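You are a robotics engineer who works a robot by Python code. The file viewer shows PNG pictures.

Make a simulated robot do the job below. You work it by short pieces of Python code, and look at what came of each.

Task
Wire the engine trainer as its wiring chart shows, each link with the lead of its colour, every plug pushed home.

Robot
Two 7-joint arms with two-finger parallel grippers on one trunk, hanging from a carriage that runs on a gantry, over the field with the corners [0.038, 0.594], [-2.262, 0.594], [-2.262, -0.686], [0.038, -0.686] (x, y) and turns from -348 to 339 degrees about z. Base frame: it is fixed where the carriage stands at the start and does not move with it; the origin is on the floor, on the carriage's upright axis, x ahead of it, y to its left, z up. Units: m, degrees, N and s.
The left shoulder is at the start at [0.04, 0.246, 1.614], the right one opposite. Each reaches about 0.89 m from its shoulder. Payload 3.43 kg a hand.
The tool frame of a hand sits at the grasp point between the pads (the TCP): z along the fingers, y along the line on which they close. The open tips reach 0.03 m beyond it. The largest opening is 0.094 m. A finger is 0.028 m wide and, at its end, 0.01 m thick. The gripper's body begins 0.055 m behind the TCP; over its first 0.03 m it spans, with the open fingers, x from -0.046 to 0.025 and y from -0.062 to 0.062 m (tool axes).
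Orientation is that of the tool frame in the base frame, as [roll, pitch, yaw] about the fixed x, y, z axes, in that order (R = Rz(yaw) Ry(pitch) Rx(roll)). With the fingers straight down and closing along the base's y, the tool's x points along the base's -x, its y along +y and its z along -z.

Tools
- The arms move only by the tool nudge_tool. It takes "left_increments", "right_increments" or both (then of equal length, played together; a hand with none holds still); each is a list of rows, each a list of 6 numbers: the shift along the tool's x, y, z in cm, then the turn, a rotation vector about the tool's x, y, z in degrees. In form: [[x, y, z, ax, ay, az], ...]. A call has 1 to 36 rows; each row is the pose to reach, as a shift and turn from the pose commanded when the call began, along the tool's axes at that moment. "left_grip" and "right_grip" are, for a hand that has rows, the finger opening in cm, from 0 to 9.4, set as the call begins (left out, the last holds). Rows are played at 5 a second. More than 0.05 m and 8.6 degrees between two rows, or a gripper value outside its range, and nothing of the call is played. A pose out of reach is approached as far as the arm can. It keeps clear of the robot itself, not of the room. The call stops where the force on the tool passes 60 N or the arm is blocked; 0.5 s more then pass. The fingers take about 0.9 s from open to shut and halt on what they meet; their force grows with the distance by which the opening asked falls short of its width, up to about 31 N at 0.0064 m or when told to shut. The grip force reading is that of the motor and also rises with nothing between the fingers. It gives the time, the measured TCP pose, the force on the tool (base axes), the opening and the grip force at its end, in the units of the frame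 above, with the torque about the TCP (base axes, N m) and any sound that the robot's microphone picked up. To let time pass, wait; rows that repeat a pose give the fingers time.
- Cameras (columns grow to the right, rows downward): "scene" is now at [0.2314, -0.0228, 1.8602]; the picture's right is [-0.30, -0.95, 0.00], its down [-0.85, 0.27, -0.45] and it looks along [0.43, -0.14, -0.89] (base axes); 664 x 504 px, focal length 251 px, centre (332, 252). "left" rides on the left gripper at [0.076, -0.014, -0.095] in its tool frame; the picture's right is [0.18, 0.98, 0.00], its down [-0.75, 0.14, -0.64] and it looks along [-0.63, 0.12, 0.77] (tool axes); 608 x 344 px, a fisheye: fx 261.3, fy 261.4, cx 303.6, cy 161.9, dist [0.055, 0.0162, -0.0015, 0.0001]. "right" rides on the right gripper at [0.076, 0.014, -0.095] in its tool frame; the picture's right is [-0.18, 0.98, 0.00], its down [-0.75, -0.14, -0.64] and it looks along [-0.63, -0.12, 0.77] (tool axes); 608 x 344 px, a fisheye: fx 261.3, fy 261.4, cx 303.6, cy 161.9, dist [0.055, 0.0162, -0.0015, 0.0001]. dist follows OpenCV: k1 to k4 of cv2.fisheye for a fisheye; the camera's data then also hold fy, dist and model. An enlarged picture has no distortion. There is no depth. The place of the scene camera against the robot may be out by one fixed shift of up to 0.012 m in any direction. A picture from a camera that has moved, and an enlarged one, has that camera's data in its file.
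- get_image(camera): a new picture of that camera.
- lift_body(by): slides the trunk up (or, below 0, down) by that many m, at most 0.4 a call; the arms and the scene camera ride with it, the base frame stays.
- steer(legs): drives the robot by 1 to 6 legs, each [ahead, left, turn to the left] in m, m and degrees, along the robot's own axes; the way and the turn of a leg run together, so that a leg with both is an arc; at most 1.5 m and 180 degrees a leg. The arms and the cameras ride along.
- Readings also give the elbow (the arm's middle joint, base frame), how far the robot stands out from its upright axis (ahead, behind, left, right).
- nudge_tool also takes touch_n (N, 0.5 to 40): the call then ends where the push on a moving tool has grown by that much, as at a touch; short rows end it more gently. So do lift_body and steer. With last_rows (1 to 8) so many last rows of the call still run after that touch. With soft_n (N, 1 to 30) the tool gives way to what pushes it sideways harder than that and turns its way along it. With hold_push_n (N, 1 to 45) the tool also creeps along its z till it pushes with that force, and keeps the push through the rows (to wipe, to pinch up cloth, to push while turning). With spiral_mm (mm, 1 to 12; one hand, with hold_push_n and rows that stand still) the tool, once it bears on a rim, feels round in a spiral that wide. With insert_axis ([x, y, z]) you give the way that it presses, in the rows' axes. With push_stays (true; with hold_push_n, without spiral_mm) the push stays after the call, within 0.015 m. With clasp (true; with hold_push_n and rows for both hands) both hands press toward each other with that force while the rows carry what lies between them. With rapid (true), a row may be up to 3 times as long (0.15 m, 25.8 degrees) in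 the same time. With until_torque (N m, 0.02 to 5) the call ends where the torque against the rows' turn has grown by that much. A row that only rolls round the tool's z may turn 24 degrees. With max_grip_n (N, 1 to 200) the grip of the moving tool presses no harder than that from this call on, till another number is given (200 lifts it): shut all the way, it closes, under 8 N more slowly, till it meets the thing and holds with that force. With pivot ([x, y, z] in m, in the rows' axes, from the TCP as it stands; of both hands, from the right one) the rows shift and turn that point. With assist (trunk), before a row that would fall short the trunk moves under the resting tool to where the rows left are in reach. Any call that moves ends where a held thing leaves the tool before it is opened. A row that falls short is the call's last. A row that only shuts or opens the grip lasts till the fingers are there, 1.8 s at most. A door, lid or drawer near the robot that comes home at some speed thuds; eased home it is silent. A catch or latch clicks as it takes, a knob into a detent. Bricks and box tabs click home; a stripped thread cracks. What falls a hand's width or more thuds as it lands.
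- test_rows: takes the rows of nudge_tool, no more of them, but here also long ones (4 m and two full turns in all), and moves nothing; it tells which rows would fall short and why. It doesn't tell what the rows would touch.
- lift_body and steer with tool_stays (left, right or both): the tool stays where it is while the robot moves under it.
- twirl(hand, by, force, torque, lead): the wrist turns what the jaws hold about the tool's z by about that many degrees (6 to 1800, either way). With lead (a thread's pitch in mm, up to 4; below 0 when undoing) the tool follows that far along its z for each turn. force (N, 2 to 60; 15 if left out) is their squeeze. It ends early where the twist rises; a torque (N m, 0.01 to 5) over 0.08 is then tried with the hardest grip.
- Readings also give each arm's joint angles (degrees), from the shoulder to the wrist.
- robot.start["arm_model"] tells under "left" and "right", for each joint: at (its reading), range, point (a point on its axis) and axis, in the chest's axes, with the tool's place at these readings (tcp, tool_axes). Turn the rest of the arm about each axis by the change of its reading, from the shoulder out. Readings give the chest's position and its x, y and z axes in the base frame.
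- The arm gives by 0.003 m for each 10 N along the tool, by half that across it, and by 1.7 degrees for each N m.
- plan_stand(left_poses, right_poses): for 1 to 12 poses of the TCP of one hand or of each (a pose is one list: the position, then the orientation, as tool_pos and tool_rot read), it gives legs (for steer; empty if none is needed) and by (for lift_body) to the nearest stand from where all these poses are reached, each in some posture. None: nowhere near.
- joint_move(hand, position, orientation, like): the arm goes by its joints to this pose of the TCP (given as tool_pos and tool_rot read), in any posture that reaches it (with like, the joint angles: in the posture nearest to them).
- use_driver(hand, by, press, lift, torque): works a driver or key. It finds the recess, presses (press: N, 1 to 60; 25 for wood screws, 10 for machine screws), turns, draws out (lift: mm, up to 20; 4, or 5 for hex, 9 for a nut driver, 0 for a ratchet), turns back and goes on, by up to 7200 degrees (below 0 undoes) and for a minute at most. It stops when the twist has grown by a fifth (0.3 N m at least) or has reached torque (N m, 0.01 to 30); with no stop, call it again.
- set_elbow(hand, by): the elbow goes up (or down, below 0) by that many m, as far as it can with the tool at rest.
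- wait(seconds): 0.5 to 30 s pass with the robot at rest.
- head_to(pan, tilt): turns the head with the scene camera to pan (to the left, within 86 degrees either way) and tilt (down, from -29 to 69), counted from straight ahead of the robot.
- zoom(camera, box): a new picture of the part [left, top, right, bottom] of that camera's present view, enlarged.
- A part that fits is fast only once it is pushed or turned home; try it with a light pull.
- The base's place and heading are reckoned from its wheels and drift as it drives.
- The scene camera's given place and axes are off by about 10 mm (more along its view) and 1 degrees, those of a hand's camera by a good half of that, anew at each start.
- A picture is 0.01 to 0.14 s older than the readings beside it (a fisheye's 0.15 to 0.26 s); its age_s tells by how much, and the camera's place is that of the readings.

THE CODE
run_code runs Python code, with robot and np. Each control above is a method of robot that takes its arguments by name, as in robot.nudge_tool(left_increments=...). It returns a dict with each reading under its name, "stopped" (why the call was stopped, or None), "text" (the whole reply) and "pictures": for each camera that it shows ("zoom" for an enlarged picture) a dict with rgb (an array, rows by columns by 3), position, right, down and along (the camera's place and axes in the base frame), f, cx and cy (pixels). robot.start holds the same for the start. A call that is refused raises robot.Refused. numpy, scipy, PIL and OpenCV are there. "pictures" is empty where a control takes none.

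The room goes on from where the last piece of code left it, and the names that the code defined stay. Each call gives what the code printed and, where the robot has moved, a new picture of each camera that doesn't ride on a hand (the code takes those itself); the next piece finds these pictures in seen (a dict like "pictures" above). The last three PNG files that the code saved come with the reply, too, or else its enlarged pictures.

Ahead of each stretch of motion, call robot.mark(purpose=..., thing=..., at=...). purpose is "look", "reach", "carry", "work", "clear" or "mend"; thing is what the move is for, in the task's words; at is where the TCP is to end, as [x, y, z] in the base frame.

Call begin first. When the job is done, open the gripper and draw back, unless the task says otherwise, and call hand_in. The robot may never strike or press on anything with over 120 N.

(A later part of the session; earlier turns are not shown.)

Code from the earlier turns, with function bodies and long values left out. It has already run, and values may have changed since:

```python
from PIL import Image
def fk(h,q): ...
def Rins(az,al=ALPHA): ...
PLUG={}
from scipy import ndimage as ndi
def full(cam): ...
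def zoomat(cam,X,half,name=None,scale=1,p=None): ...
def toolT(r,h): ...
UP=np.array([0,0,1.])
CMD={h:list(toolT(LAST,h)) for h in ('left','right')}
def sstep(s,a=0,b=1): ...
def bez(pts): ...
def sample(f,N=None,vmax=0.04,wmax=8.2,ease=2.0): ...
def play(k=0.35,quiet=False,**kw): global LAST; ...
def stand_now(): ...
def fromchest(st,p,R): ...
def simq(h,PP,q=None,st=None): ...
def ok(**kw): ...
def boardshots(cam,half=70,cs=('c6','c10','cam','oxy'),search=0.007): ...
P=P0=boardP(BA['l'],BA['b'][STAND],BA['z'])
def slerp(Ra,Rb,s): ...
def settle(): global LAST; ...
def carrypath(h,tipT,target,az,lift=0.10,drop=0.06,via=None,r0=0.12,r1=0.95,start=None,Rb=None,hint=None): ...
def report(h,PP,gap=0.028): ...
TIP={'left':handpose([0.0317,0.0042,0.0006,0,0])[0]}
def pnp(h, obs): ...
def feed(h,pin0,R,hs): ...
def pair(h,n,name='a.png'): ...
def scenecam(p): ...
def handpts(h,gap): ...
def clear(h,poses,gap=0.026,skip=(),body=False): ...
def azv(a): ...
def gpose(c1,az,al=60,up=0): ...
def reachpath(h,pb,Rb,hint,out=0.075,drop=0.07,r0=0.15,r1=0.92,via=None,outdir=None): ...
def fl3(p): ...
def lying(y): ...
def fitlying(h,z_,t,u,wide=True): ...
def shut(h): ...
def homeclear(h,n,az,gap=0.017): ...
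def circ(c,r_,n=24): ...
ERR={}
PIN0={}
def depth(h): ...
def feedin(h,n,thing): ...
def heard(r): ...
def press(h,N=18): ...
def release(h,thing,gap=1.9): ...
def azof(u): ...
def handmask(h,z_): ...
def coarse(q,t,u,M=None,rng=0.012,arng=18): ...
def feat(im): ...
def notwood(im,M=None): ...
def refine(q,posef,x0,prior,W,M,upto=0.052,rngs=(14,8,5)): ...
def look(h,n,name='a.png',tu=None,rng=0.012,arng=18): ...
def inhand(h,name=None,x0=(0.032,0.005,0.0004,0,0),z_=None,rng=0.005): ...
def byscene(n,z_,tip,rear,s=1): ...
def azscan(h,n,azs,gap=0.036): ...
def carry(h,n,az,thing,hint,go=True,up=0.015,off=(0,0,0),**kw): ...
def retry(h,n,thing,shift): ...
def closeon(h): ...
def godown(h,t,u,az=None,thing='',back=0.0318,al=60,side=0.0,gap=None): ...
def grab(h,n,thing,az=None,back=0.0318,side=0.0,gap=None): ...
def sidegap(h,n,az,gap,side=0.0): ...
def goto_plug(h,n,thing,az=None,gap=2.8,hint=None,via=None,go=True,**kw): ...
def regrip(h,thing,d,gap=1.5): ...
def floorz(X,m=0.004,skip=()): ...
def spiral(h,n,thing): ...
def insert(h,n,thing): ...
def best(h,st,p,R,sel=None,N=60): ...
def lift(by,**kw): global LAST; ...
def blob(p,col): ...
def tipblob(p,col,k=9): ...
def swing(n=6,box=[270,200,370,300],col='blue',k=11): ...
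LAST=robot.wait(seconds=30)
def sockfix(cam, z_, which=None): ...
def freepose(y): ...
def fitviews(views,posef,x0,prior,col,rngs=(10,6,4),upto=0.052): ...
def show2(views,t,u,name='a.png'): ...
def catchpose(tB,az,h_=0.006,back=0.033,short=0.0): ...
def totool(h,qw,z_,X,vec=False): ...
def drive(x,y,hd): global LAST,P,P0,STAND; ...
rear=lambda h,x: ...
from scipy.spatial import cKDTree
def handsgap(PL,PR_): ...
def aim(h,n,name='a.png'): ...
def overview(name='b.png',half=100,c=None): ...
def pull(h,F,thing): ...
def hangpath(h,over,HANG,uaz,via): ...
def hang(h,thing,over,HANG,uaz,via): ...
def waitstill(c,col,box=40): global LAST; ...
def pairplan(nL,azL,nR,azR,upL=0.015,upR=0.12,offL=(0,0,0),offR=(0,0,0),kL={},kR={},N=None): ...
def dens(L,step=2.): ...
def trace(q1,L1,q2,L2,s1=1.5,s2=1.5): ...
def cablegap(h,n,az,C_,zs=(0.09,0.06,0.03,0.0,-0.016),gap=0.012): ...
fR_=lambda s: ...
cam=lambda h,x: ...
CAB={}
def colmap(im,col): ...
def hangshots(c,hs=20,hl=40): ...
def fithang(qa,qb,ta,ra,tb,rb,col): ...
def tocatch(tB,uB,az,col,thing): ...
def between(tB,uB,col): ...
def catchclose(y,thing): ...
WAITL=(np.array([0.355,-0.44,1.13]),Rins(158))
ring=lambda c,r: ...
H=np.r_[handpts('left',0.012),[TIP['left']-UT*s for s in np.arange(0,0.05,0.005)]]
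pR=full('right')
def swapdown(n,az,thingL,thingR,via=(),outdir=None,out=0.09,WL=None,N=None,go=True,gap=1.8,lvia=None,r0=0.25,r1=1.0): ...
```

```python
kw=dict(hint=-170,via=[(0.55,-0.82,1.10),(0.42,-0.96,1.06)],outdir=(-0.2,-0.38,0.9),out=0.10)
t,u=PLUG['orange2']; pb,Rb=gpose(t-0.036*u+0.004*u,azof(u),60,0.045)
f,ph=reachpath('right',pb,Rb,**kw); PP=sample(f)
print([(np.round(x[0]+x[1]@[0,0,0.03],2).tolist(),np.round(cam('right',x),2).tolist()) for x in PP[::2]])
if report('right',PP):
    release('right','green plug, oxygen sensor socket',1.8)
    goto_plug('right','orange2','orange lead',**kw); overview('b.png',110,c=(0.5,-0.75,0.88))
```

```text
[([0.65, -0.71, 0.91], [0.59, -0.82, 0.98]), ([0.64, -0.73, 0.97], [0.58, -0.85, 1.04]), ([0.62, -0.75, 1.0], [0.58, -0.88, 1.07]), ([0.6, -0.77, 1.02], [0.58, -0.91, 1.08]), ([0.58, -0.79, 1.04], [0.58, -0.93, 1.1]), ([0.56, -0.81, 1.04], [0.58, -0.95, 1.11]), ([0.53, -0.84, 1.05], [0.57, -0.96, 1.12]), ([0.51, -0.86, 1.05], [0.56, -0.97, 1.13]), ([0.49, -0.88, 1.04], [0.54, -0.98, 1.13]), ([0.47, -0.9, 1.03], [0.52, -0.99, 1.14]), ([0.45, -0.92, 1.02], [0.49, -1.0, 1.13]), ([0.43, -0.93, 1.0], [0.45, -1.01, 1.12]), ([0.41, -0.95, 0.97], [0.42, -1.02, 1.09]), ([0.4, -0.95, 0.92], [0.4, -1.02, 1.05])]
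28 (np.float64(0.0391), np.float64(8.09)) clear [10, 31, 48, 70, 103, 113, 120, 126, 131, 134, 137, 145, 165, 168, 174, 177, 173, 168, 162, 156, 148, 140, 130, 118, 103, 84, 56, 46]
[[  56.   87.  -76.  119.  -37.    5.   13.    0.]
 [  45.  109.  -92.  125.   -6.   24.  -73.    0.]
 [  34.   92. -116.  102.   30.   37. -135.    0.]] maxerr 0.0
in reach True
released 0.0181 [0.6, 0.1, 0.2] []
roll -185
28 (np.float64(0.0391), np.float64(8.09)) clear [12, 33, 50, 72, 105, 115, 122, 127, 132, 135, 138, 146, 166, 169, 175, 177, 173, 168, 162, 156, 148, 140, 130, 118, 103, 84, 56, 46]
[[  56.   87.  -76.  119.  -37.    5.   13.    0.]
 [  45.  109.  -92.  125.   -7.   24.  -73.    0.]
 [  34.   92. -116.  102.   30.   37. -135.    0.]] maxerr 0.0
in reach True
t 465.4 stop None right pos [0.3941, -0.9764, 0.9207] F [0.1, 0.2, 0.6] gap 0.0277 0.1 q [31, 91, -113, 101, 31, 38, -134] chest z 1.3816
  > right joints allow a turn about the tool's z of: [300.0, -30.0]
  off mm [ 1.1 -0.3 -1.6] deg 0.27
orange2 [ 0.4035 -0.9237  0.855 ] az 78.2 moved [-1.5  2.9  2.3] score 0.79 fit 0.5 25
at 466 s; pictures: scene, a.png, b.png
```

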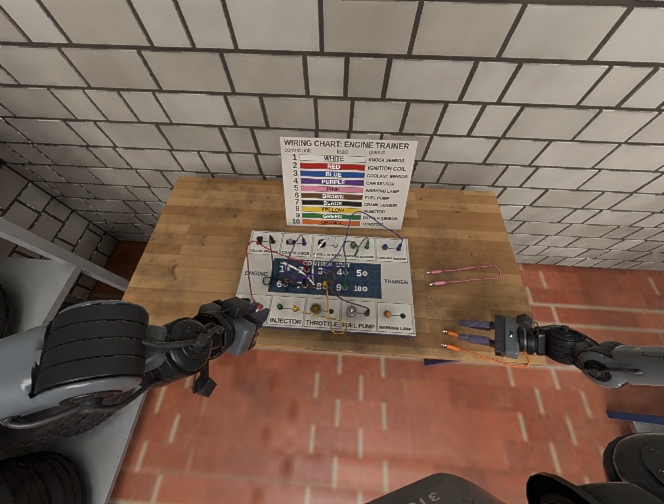

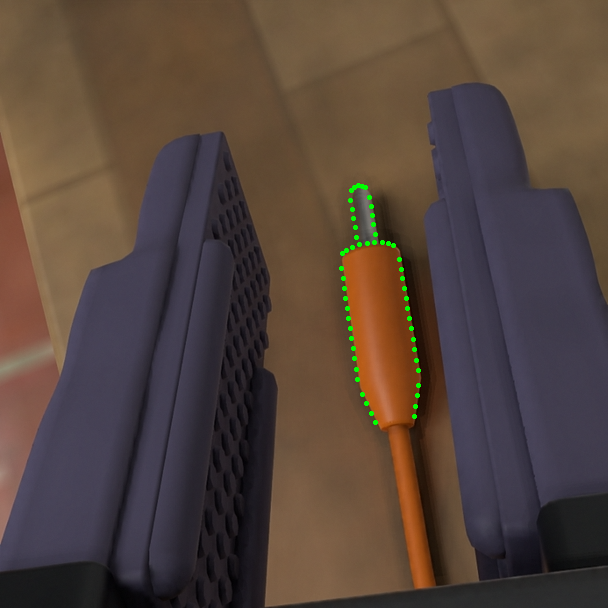

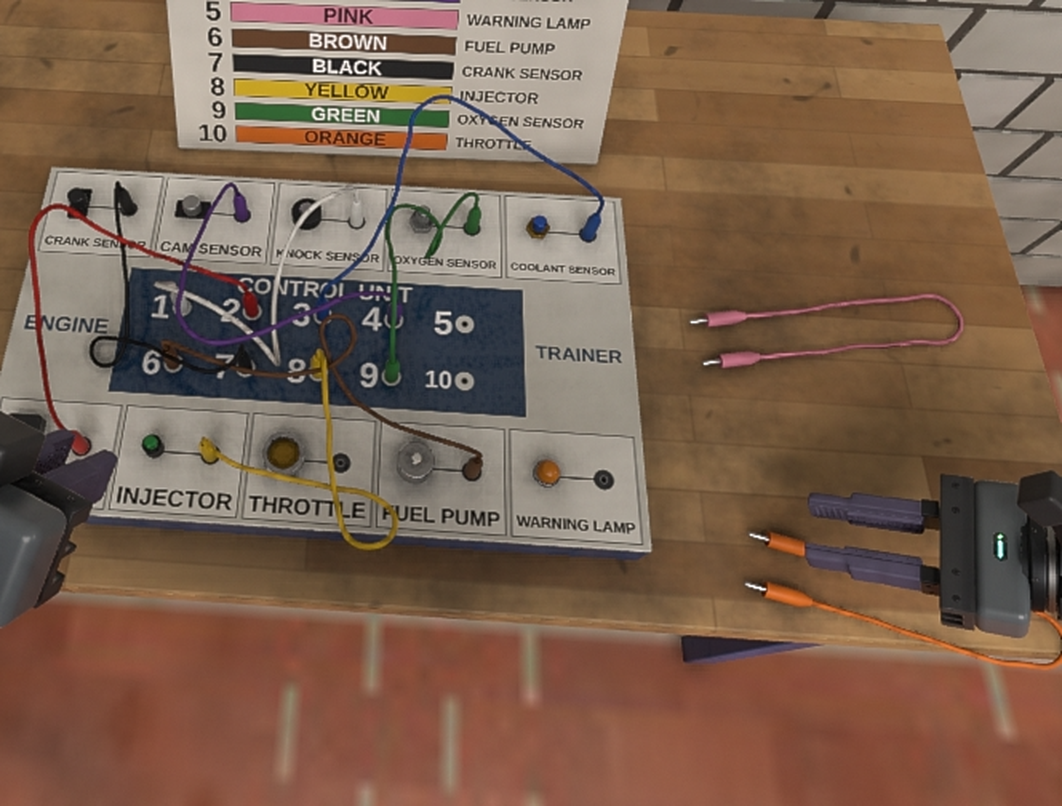

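```python
print(grab('right','orange2','orange lead, first plug'))
HANG=np.array([0.45,-0.60,1.48])
PP=hangpath('right',(0.39,-0.93),HANG,100,(0.45,-0.84)); report('right',PP,0.012); print(stand_now())
st=LAST; print([k for k in st if k not in('text','pictures')])
```

```text
body clear 14
corner z 0.8495 touched True [-0.8, -0.5, 0.6]
gap 0.0102 30.7
in hand [31.6  4.5 -0.6] score 1.26
True
[[0.39, -0.97, 0.88], [0.39, -0.97, 0.93], [0.39, -0.97, 1.03], [0.39, -0.96, 1.14], [0.39, -0.95, 1.26], [0.4, -0.92, 1.38], [0.42, -0.86, 1.47], [0.44, -0.75, 1.49], [0.45, -0.65, 1.48], [0.45, -0.6, 1.48]]
29 (np.float64(0.0394), np.float64(3.04)) clear [4, 13, 28, 49, 76, 110, 149, 188, 228, 267, 306, 345, 384, 423, 462, 500, 537, 570, 568, 570, 557, 567, 528, 545, 551, 534, 560, 564, 563]
[[  35.  129.  -92.  132.    8.   43. -131.    0.]
 [  56.  120.  -25.  129.  -17.   64.  -73.    0.]
 [ -11.  132.   31.  123.    4.   38.  -58.    0.]] maxerr 0.0
in reach True
(0.0345, -0.6671, np.float64(21.168326836921487), 1.3816)
['stopped', 'clock', 'left_tool_pos', 'left_tool_rot', 'left_wrist_force', 'left_mean force', 'left_torque', 'left_finger_gap', 'left_grasp_force', 'left_joint angles', 'left_elbow', 'right_tool_pos', 'right_tool_rot', 'right_wrist_force', 'right_mean force', 'right_torque', 'right_finger_gap', 'right_grasp_force', 'right_joint angles', 'right_elbow', "right joints allow a turn about the tool's z of", 'trunk travel left (down, up)', 'robot x, y, heading', 'stands out', 'chest position', 'chest axes', 'head pan, tilt']
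at 471 s; pictures: scene, b.png
```

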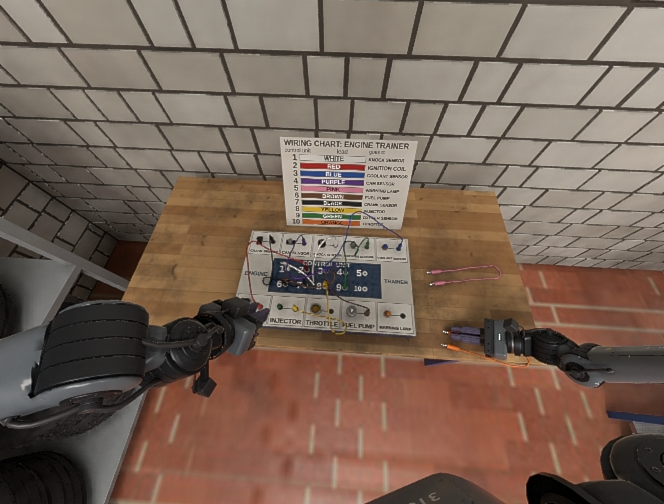

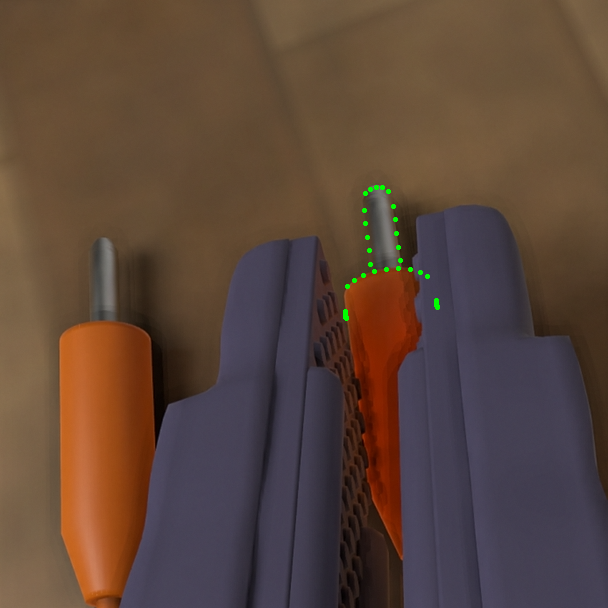

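```python
HANG=np.array([0.455,-0.575,1.48])
for over,via in(((0.39,-0.93),(0.45,-0.84)),((0.44,-0.93),(0.52,-0.84))):
    PP=hangpath('right',over,HANG,100,via); Q=simq('right',PP)
    print([fromchest(stand_now(),fk('right',np.radians(q[:7]))[2][3],np.eye(3))[0].round(2).tolist() for q in Q[::4]]); print(Q[::4,:7].round().astype(int).tolist())
```

```text
[[0.39, -0.97, 0.88], [0.39, -0.97, 0.92], [0.39, -0.97, 1.02], [0.39, -0.96, 1.14], [0.39, -0.95, 1.25], [0.4, -0.92, 1.37], [0.42, -0.87, 1.47], [0.44, -0.76, 1.49], [0.45, -0.65, 1.49], [0.45, -0.59, 1.48]]
[[0.3, -1.19, 1.32], [0.27, -1.2, 1.39], [0.19, -1.2, 1.51], [0.09, -1.15, 1.58], [0.05, -1.18, 1.49], [0.2, -1.2, 1.5], [0.29, -1.12, 1.58], [0.33, -1.06, 1.62]]
[[28, 84, -113, 93, 36, 37, -133], [33, 97, -110, 107, 24, 38, -137], [34, 122, -97, 128, 10, 41, -134], [40, 145, -80, 139, 7, 53, -116], [68, 139, -53, 136, -16, 66, -91], [48, 115, -16, 128, -18, 61, -72], [-2, 124, 25, 124, -1, 44, -61], [-15, 135, 34, 120, 5, 36, -57]]
[[0.39, -0.97, 0.88], [0.39, -0.97, 0.92], [0.4, -0.97, 1.02], [0.41, -0.96, 1.14], [0.42, -0.95, 1.25], [0.44, -0.92, 1.37], [0.46, -0.87, 1.46], [0.48, -0.76, 1.49], [0.47, -0.65, 1.49], [0.46, -0.59, 1.48]]
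[[0.3, -1.19, 1.32], [0.27, -1.2, 1.39], [0.19, -1.2, 1.5], [0.1, -1.16, 1.57], [0.08, -1.16, 1.56], [0.2, -1.17, 1.56], [0.28, -1.1, 1.61], [0.31, -1.05, 1.64]]
[[28, 84, -113, 93, 36, 37, -133], [33, 97, -110, 107, 24, 38, -137], [35, 121, -95, 127, 9, 41, -133], [41, 140, -76, 136, 4, 52, -113], [49, 141, -51, 130, 4, 64, -86], [30, 125, -14, 122, 2, 62, -68], [-2, 131, 18, 121, 9, 45, -59], [-11, 139, 28, 120, 13, 36, -54]]
at 471 s; pictures: none, as the robot has not moved
```

```python
if hang('right','orange lead',(0.41,-0.93),HANG,100,(0.47,-0.84)):
    a=waitstill(np.array([0.465,-0.625,1.035]),'orange')
    overview('b.png',110,c=(0.55,-0.72,0.9))
    a,b,qa,qb=hangshots((0.465,-0.625,1.04))
```

```text
[[0.39, -0.97, 0.88], [0.39, -0.97, 0.92], [0.39, -0.97, 1.02], [0.4, -0.96, 1.14], [0.4, -0.95, 1.25], [0.41, -0.92, 1.37], [0.43, -0.87, 1.46], [0.45, -0.76, 1.49], [0.46, -0.65, 1.49], [0.46, -0.59, 1.48]]
30 (np.float64(0.0387), np.float64(2.87)) clear [3, 12, 27, 48, 75, 108, 146, 185, 224, 262, 301, 339, 377, 416, 453, 491, 527, 561, 572, 566, 574, 563, 530, 542, 548, 555, 566, 562, 550, 549]
[[  37.  133.  -88.  134.    7.   45. -126.    0.]
 [  41.  120.  -15.  126.   -9.   61.  -70.    0.]
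 [ -14.  137.   32.  120.    8.   36.  -56.    0.]] maxerr 0.0
in reach True
t 477.4 stop None right pos [0.4549, -0.5728, 1.4801] F [-0.3, 0.3, -0.1] gap 0.0101 30.6 q [-15, 136, 34, 120, 6, 36, -56] chest z 1.3833
  > right joints allow a turn about the tool's z of: [240.0, -120.0]
  off mm [-0.1  2.2  0.1] deg 0.18
484.6 0; 
left {'c5': [-1.2, -0.3], 'thr': [-1.1, -0.2]}
scene {'thr': [1.7, -1.4], 'c5': [1.7, -1.4], 'c10': [1.7, -1.3], 'warn': [1.5, -1.3]}
no fix for left
at 485 s; pictures: scene, b.png, a.png
```

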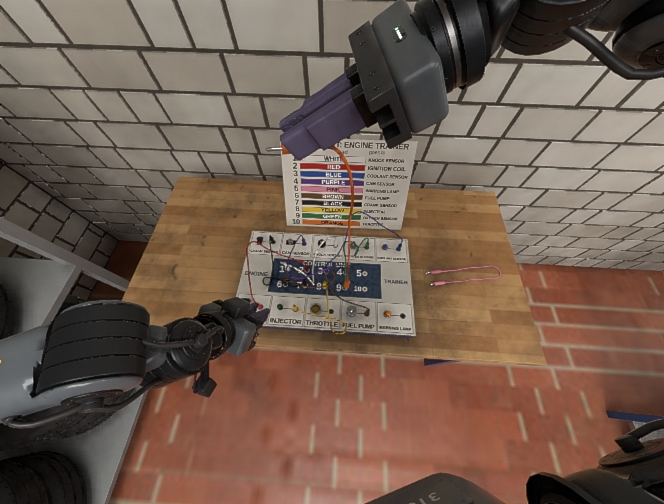

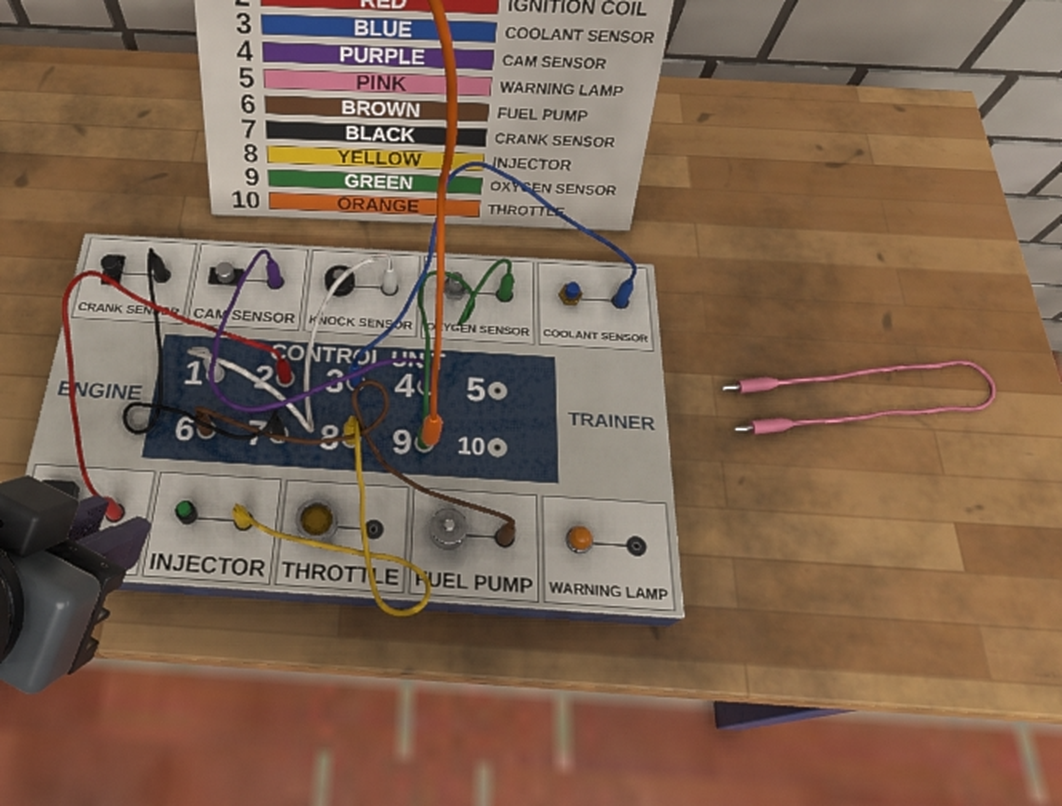

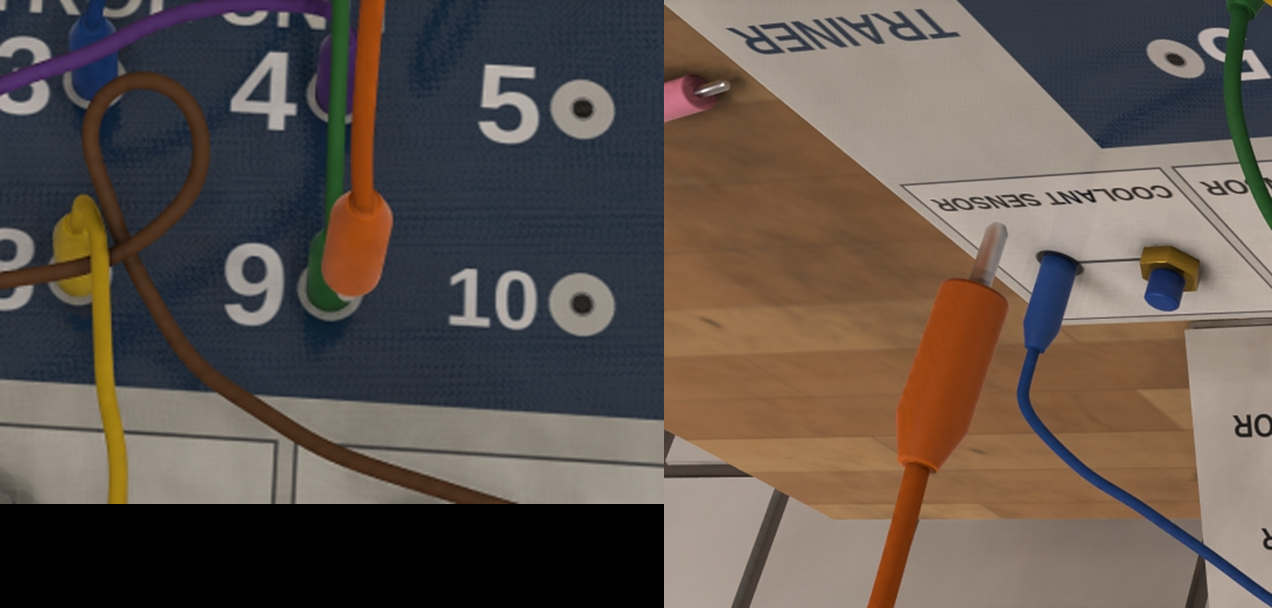

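```python
boardshots('left',30,cs=('warn','c10','c5','thr')); qb=sockfix('left',b)
def colmap(im,col):
    a=ndi.gaussian_filter(im.astype(float),(0.8,0.8,0))+6; R_,G_,B_=a[...,0],a[...,1],a[...,2]
    return {'blue':lambda:(B_-np.maximum(R_,G_))/60,'red':lambda:(R_-np.maximum(B_,G_))/90,'purple':lambda:(np.minimum(R_*1.3,B_)-G_)/50,
            'green':lambda:(G_-np.maximum(R_,B_))/50,'orange':lambda:(R_-G_)/70,'pink':lambda:(R_-2*G_+B_)/90}[col]()
tB,uB=fithang(qa,qb,(348,299),(363,203),(336,222),(255,465),'orange')
pL=full('left'); c=np.array([0.43,-0.60,0.94])
zL=zoomat('left',c,125,'b.png',1.5,p=pL); zS=zoomat('scene',c,48,'c.png',1.5)
qL,qS=sockfix('left',zL),sockfix('scene',zS)
```

```text
left {'warn': [-1.3, -0.5], 'c5': [-1.3, -0.3], 'thr': [-1.1, -0.2]}
[ 0.4618 -0.6279  1.0195] [0.     0.     0.0003 0.0003] 0.0522
[ 0.4619 -0.6276  1.0203] [-0.014  0.021 -1.   ] 0.16
at 485 s; pictures: a.png, b.png, c.png
```

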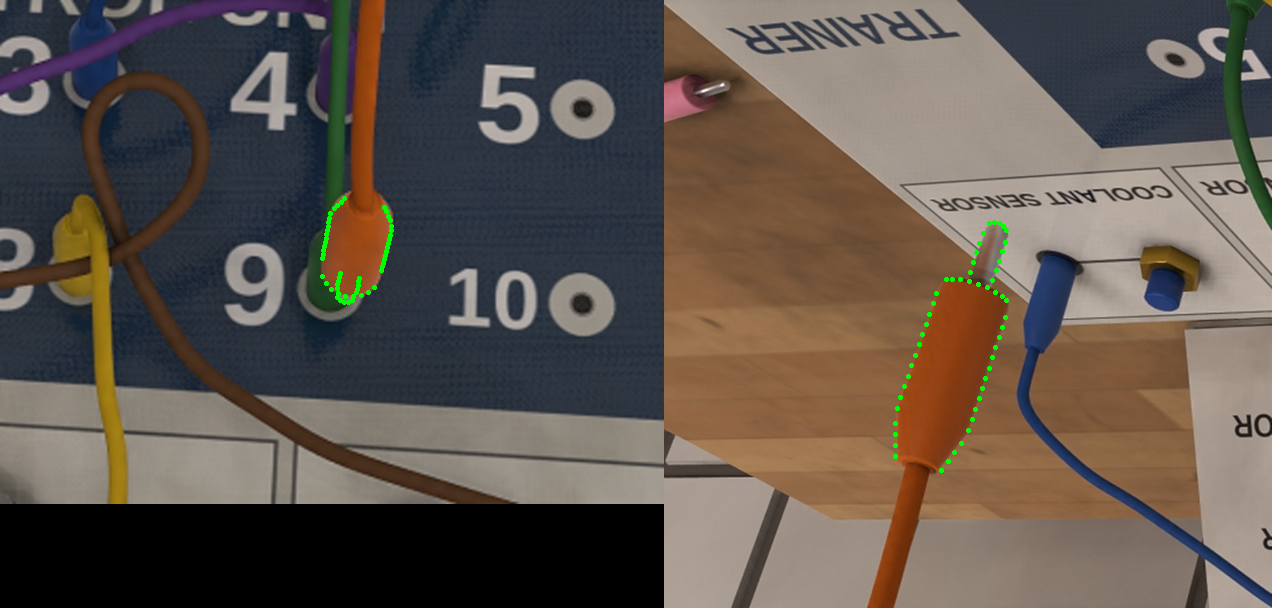

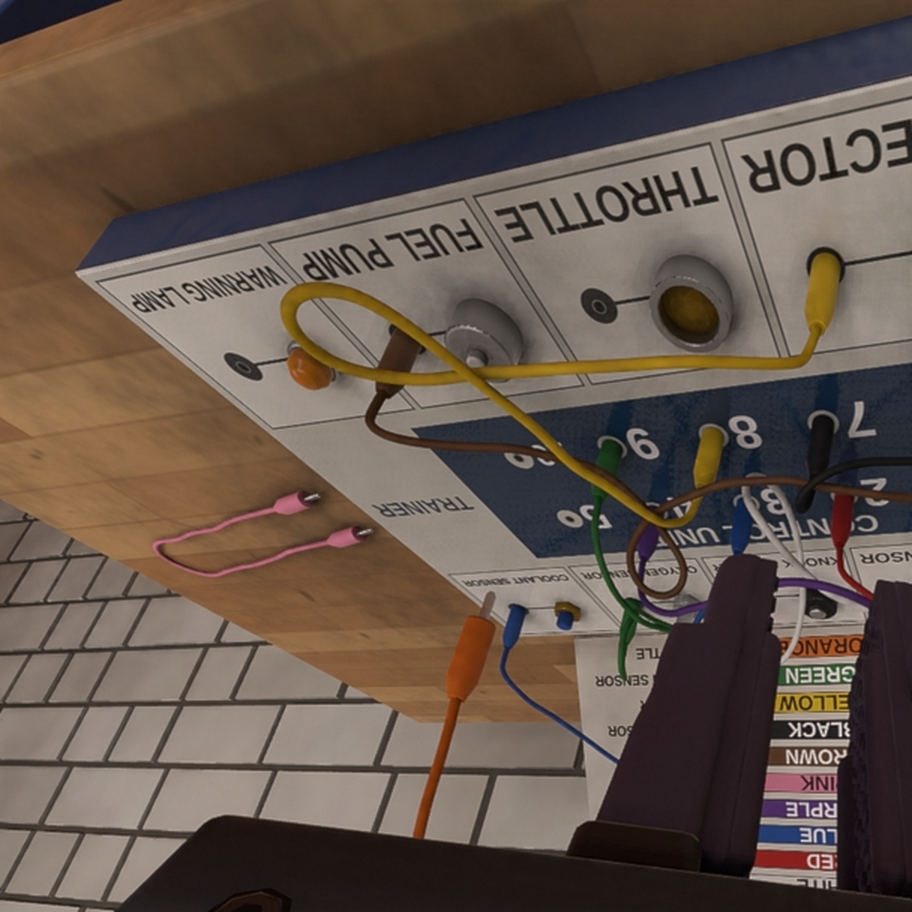

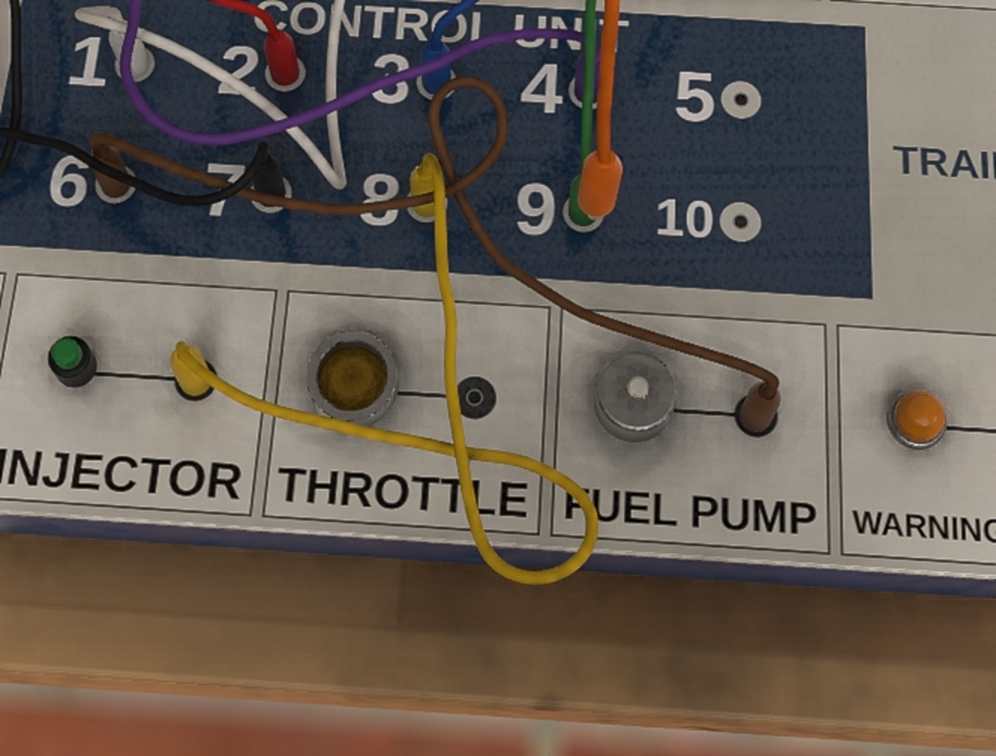

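```python
CAB['yellow']=trace(qL,[(700,490),(692,512),(672,523),(645,512),(590,474),(530,425),(470,376),(420,340),(370,305),(325,288),(297,292),(288,312),(305,345),(345,368),(410,379),(480,373),(600,366),(720,362),(795,362),(812,350),(820,328)],
  qS,[(427,170),(430,160),(438,175),(443,250),(451,330),(452,400),(462,460),(472,520),(490,558),(520,576),(555,574),(582,555),(591,525),(578,493),(545,468),(500,455),(440,447),(350,428),(265,407),(215,383),(188,350),(182,348)])
v=CAB['yellow']; print(((v-P['thr'])[::max(1,len(v)//22)]*1e3).round().astype(int).tolist())
print([(az,homeclear('left','thr',az)) for az in (160,175,190)],[(az,homeclear('right','c10',az)) for az in (250,265,280,295)])
y=tocatch(tB,uB,160,'orange','orange lead, free plug')
```

```text
[[76, 23, 37], [62, 17, 69], [40, 14, 79], [19, 11, 84], [0, 8, 88], [-19, 6, 93], [-35, 3, 95], [-50, -1, 98], [-63, -4, 100], [-74, -10, 101], [-80, -21, 101], [-78, -33, 104], [-66, -41, 102], [-53, -37, 98], [-45, -26, 94], [-40, -9, 90], [-39, 8, 89], [-36, 25, 88], [-34, 42, 86], [-30, 59, 84], [-25, 76, 79], [-15, 90, 70], [-2, 103, 52]]
[(160, (np.float64(6.9), 'thr')), (175, (np.float64(9.4), 'thr')), (190, (np.float64(9.8), 'thr'))] [(250, (np.float64(37.8), 'fuel plug')), (265, (np.float64(43.6), 'fuel plug')), (280, (np.float64(45.9), 'fuel plug')), (295, (np.float64(45.9), 'c9 plug'))]
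[[-141.0, -130.0], [-136.0, -120.0], [-126.0, -103.0], [-113.0, -81.0], [-96.0, -56.0], [-78.0, -34.0], [-55.0, -14.0], [-30.0, -3.0], [-10.0, -0.0], [2.0, -0.0], [6.0, 0.0]]
11 (np.float64(0.0321), np.float64(0.54)) clear [214, 211, 205, 197, 179, 168, 158, 144, 129, 128, 128]
[[  91.   32.  -99.  136.  -67.  -31.  145.    0.]
 [  87.   10. -101.  118.  -68.  -35.  152.    0.]
 [  87.    7. -100.  111.  -65.  -33.  147.    0.]] maxerr 0.0
in reach True
[215, 211, 204, 197, 194, 195, 196, 194, 192, 190, 190]
t 487.3 stop None left pos [0.4424, -0.6208, 1.0751] F [0.0, 0.2, -0.1] gap 0.0314 0.2 q [87, 7, -99, 111, -66, -32, 147] chest z 1.3816
  > left joints allow a turn about the tool's z of: [280.0, -30.0]
  off mm [ 0.4 -0.4  2.3] deg 0.22
between pads [36.   7.   1.3] 0.07
at 488 s; pictures: scene, a.png
```

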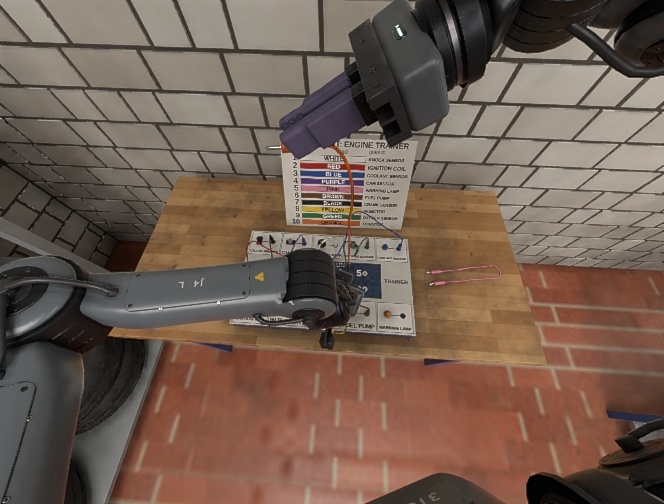

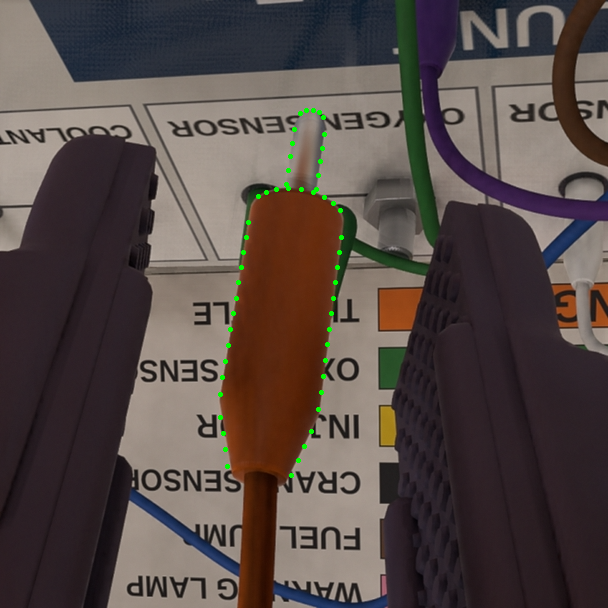

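```python
print(catchclose(np.array([0.0356,0.0066,0]),'orange lead, free plug'))
tg=P['thr']+UP*0.015
def leftdown(n,az,pts,r0=0.1,r1=0.6):
    pa,Ra=CMD['left']; ta=pa+Ra@TIP['left']; tg=P[n]+UP*0.015; Rb=Rins(az); B_=bez([ta]+[tg+np.array(v) for v in pts]+[tg])
    def f(s): R=slerp(Ra,Rb,sstep(s,r0,r1)); return B_(s)-R@TIP['left'],R
    return f
fL_=leftdown('thr',176,[(0.005,-0.03,0.11),(0.0,-0.026,0.06),(0,-0.022,0.03),(0,-0.002,0.02)])
fR_,phR=carrypath('right',TIP['right'],P['c10']+UP*0.19+[0.03,-0.02,0],272,hint=160,lift=-0.10,drop=0.12,r0=0.05,r1=0.95)
N=len(sample(fR_,vmax=0.035)); PL,PR_=sample(fL_,N,vmax=0.035,ease=4),sample(fR_,N,vmax=0.035)
o=report('left',PL,0.012)&report('right',PR_,0.012); print(phR,ok(left=PL,right=PR_))
print('rears',[int(1e3*np.linalg.norm(rear('left',x)-rear('right',y))) for x,y in zip(PL,PR_)]); print('hands',handsgap(PL,PR_))
print(((np.array([p+R@TIP['left'] for p,R in PL])-P['thr'])[::2]*1e3).round().tolist())
for k in('yellow','brown2'): T=cKDTree(CAB[k]); print(k,[int(1e3*T.query(H@R.T+p)[0].min()) for p,R in PL[::2]])
```

```text
0.0106 31.4 [-0.4, 0.9, -0.3]
in hand [35.7  6.6 -0. ] score 1.66
True
26 (np.float64(0.0063), np.float64(1.47)) clear [130, 129, 127, 124, 126, 120, 115, 109, 104, 106, 110, 105, 100, 95, 89, 83, 77, 71, 65, 60, 54, 49, 44, 40, 37, 37]
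[[  84.    6. -103.  112.  -67.  -39.  155.    0.]
 [  79.    3. -107.  108.  -69.  -46.  165.    0.]
 [  76.    6. -112.  106.  -60.  -48.  158.    0.]] maxerr 0.0
in reach True
26 (np.float64(0.022), np.float64(8.17)) clear [541, 522, 515, 499, 484, 470, 457, 435, 415, 395, 373, 367, 362, 356, 367, 355, 342, 330, 317, 304, 290, 275, 258, 238, 216, 208]
[[-18. 130.  27. 127.  -8.  32. -14.   0.]
 [-24. 126.  22. 127. -22.  28.  41.   0.]
 [-42. 126.  22. 121. -25.  16.  80.   0.]] maxerr 0.0
in reach True
185.77930466292523 True
rears [380, 362, 346, 334, 326, 320, 315, 310, 306, 302, 299, 295, 292, 289, 287, 286, 284, 282, 279, 276, 273, 270, 264, 255, 242, 237]
hands [180, 163, 150, 141, 136, 132, 131, 128, 126, 125, 125, 125, 126, 128, 131, 134, 138, 142, 147, 153, 159, 164, 166, 165, 160, 157]
[[28.0, -38.0, 130.0], [22.0, -36.0, 128.0], [15.0, -33.0, 119.0], [10.0, -30.0, 108.0], [7.0, -28.0, 97.0], [5.0, -26.0, 88.0], [3.0, -24.0, 78.0], [2.0, -21.0, 67.0], [1.0, -17.0, 55.0], [0.0, -12.0, 44.0], [0.0, -7.0, 33.0], [0.0, -2.0, 22.0], [0.0, -0.0, 16.0]]
yellow [67, 63, 54, 42, 32, 22, 14, 10, 1, 4, 1, 1, 1]
brown2 [71, 69, 61, 51, 43, 37, 31, 29, 30, 28, 25, 26, 27]
at 489 s; pictures: scene, b.png
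```

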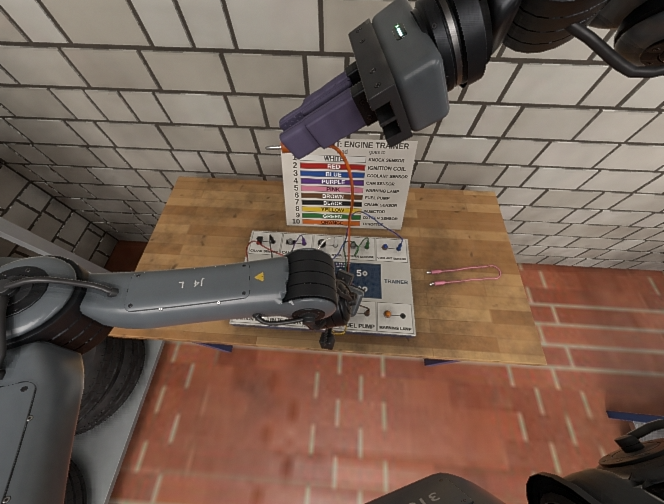

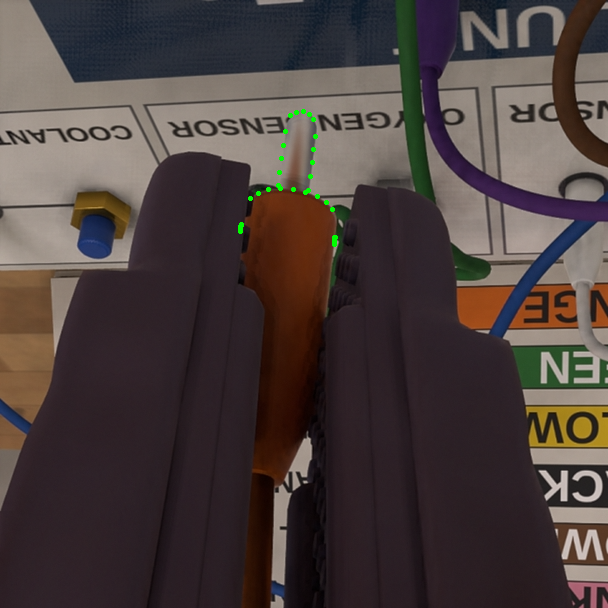

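```python
robot.mark(purpose='carry',thing='orange lead to throttle and socket 10',at=fl3(PL[-1][0]))
r=play(left=PL,right=PR_); settle(); print(aim('left','thr'))
pL=full('left'); Image.fromarray(pL['rgb']).resize((1216,688),Image.LANCZOS).save('b.png')
```

```text
t 494.7 stop None left pos [0.4116, -0.5895, 0.9597] F [-1.2, -0.7, 0.2] gap 0.0106 30.5 q [74, 7, -109, 107, -62, -49, 156] chest z 1.3793
  > left joints allow a turn about the tool's z of: [360.0, -220.0]
  > right joints allow a turn about the tool's z of: [90.0, -260.0]
  off mm [-1.1 -0.7  0.6] deg 0.33
t 494.7 stop None right pos [0.54, -0.7345, 1.1299] F [-0.1, 0.2, 0.1] gap 0.0102 30.7 q [-42, 126, 22, 121, -25, 17, 80] chest z 1.3793
  > left joints allow a turn about the tool's z of: [360.0, -220.0]
  > right joints allow a turn about the tool's z of: [90.0, -260.0]
  off mm [ 0.6 -1.7 -0.2] deg 0.28
in hand [35.4  6.6 -0. ] score 1.52
seen ['c10', 'c5', 'warn'] pose fix [-0.  -0.8 -0.6] [0.02 0.02 0.09] 0.26 tip-socket [-0.2 -1.1 15. ]
False
at 495 s; pictures: scene, a.png, b.png
```

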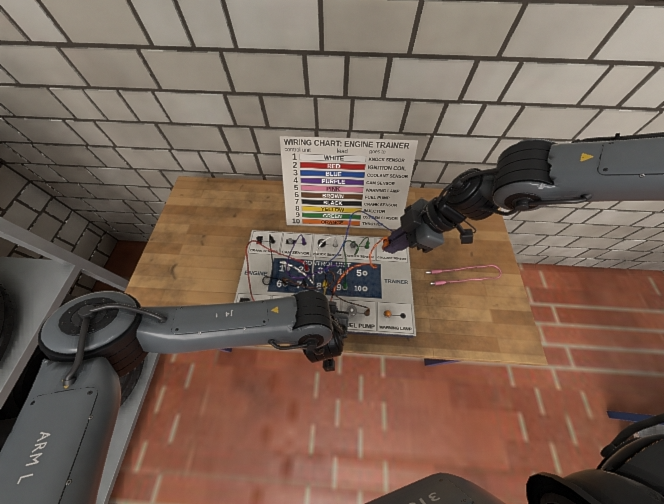

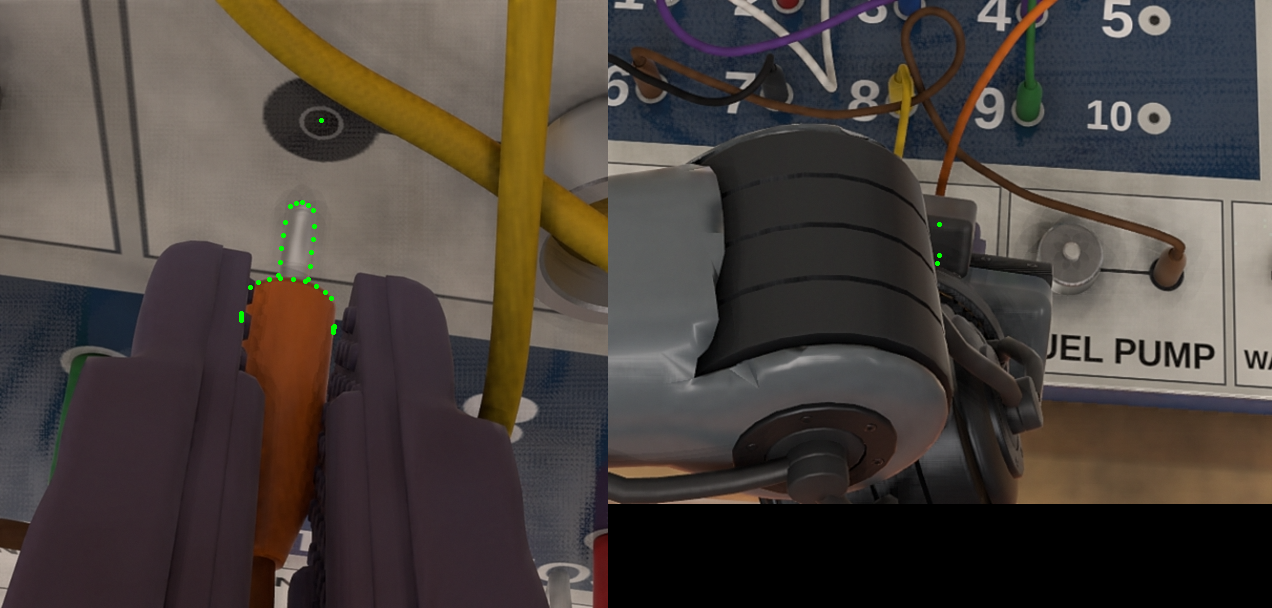

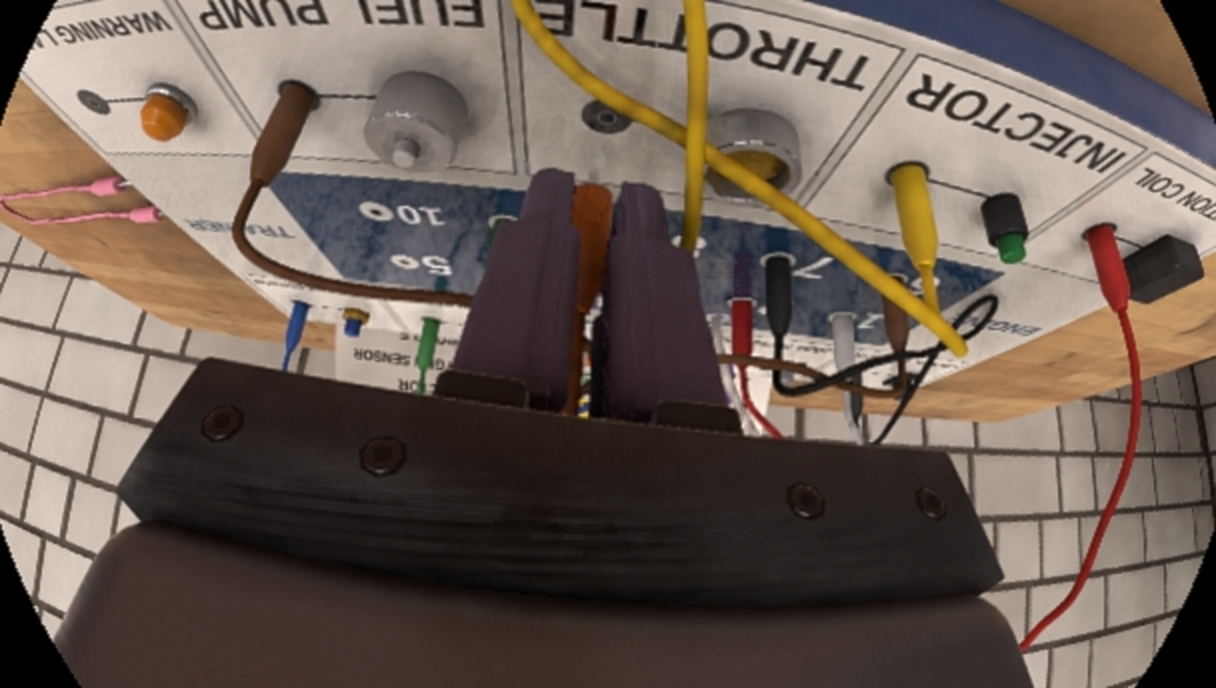

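```python
ERR['left']=ERR['left']+np.array([-0.0003,0,0])
print(insert('left','thr','orange plug, throttle socket'))
pL=full('left'); Image.fromarray(pL['rgb']).resize((1216,688),Image.LANCZOS).save('b.png')
```

```text
fed 7.9 stop False F [-0.6, 0.4, 1.8]
pressed 16.5 F [-3.9, 1.5, 17.8] ['heard: snap'] None
pulled: depth 16.3 F [1.8, -2.0, 0.2] []
pulled: depth 14.1 F [2.1, 0.0, 0.0] []
False
at 500 s; pictures: scene, a.png, b.png
```

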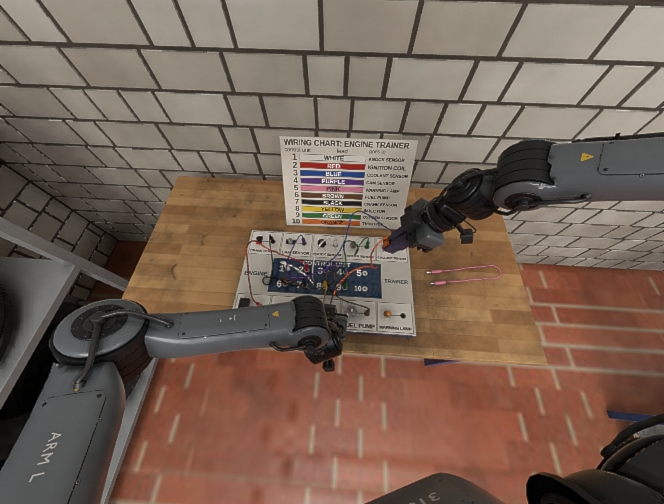

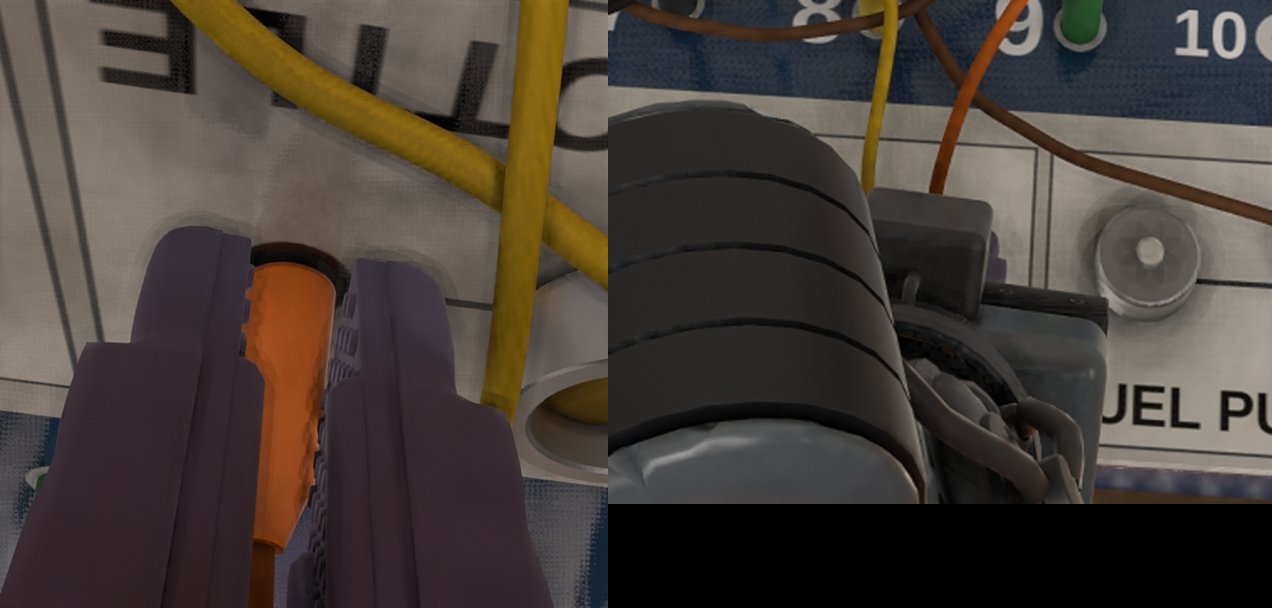

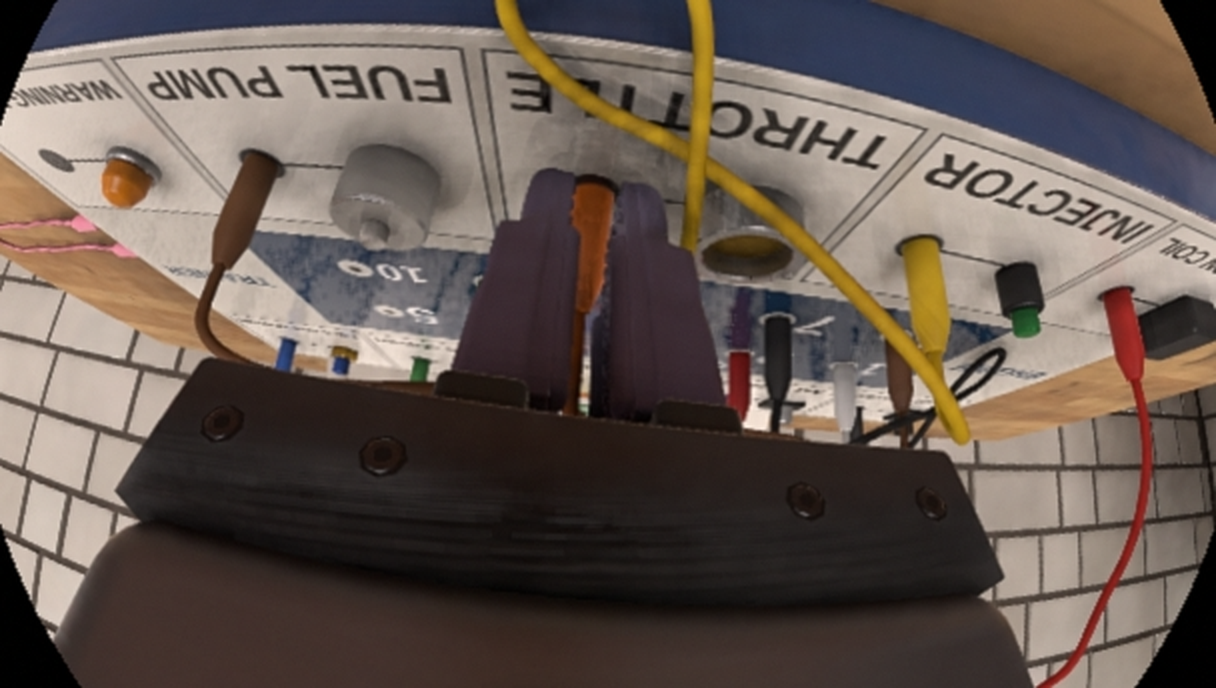

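```python
h='left'; p0,R0=CMD[h]; thing='orange plug, throttle socket'
print(((p0-PIN0[h])*1e3).round(1),((toolT(LAST,h)[0]-PIN0[h])*1e3).round(1))
top=np.array([p0[0],p0[1],PIN0[h][2]+0.003])
robot.mark(purpose='mend',thing=thing,at=fl3(top))
r=play(left=[(p0+(top-p0)*s,R0) for s in (0.2,0.55,0.88,1)],k=0.5); print(heard(r)); settle(); print(aim(h,'thr'))
```

```text
[ -1.   -0.4 -14.1] [ -1.   -0.4 -14.1]
t 501.6 stop None left pos [0.4119, -0.5883, 0.9481] F [-0.3, 0.2, 0.3] gap 0.0106 31.2 q [72, 8, -109, 106, -60, -50, 153] chest z 1.3793
  > left joints allow a turn about the tool's z of: [360.0, -210.0]
  > heard: pop
  off mm [0.1 0.  0.7] deg 0.0
['heard: pop']
in hand [35.5  6.6 -0. ] score 1.43
seen ['thr', 'c10', 'c5', 'warn'] pose fix [ 0.7 -0.   0.4] [-0.07 -0.03 -0.08] 0.38 tip-socket [0.  0.4 4.2]
True
at 502 s; pictures: scene, a.png
```

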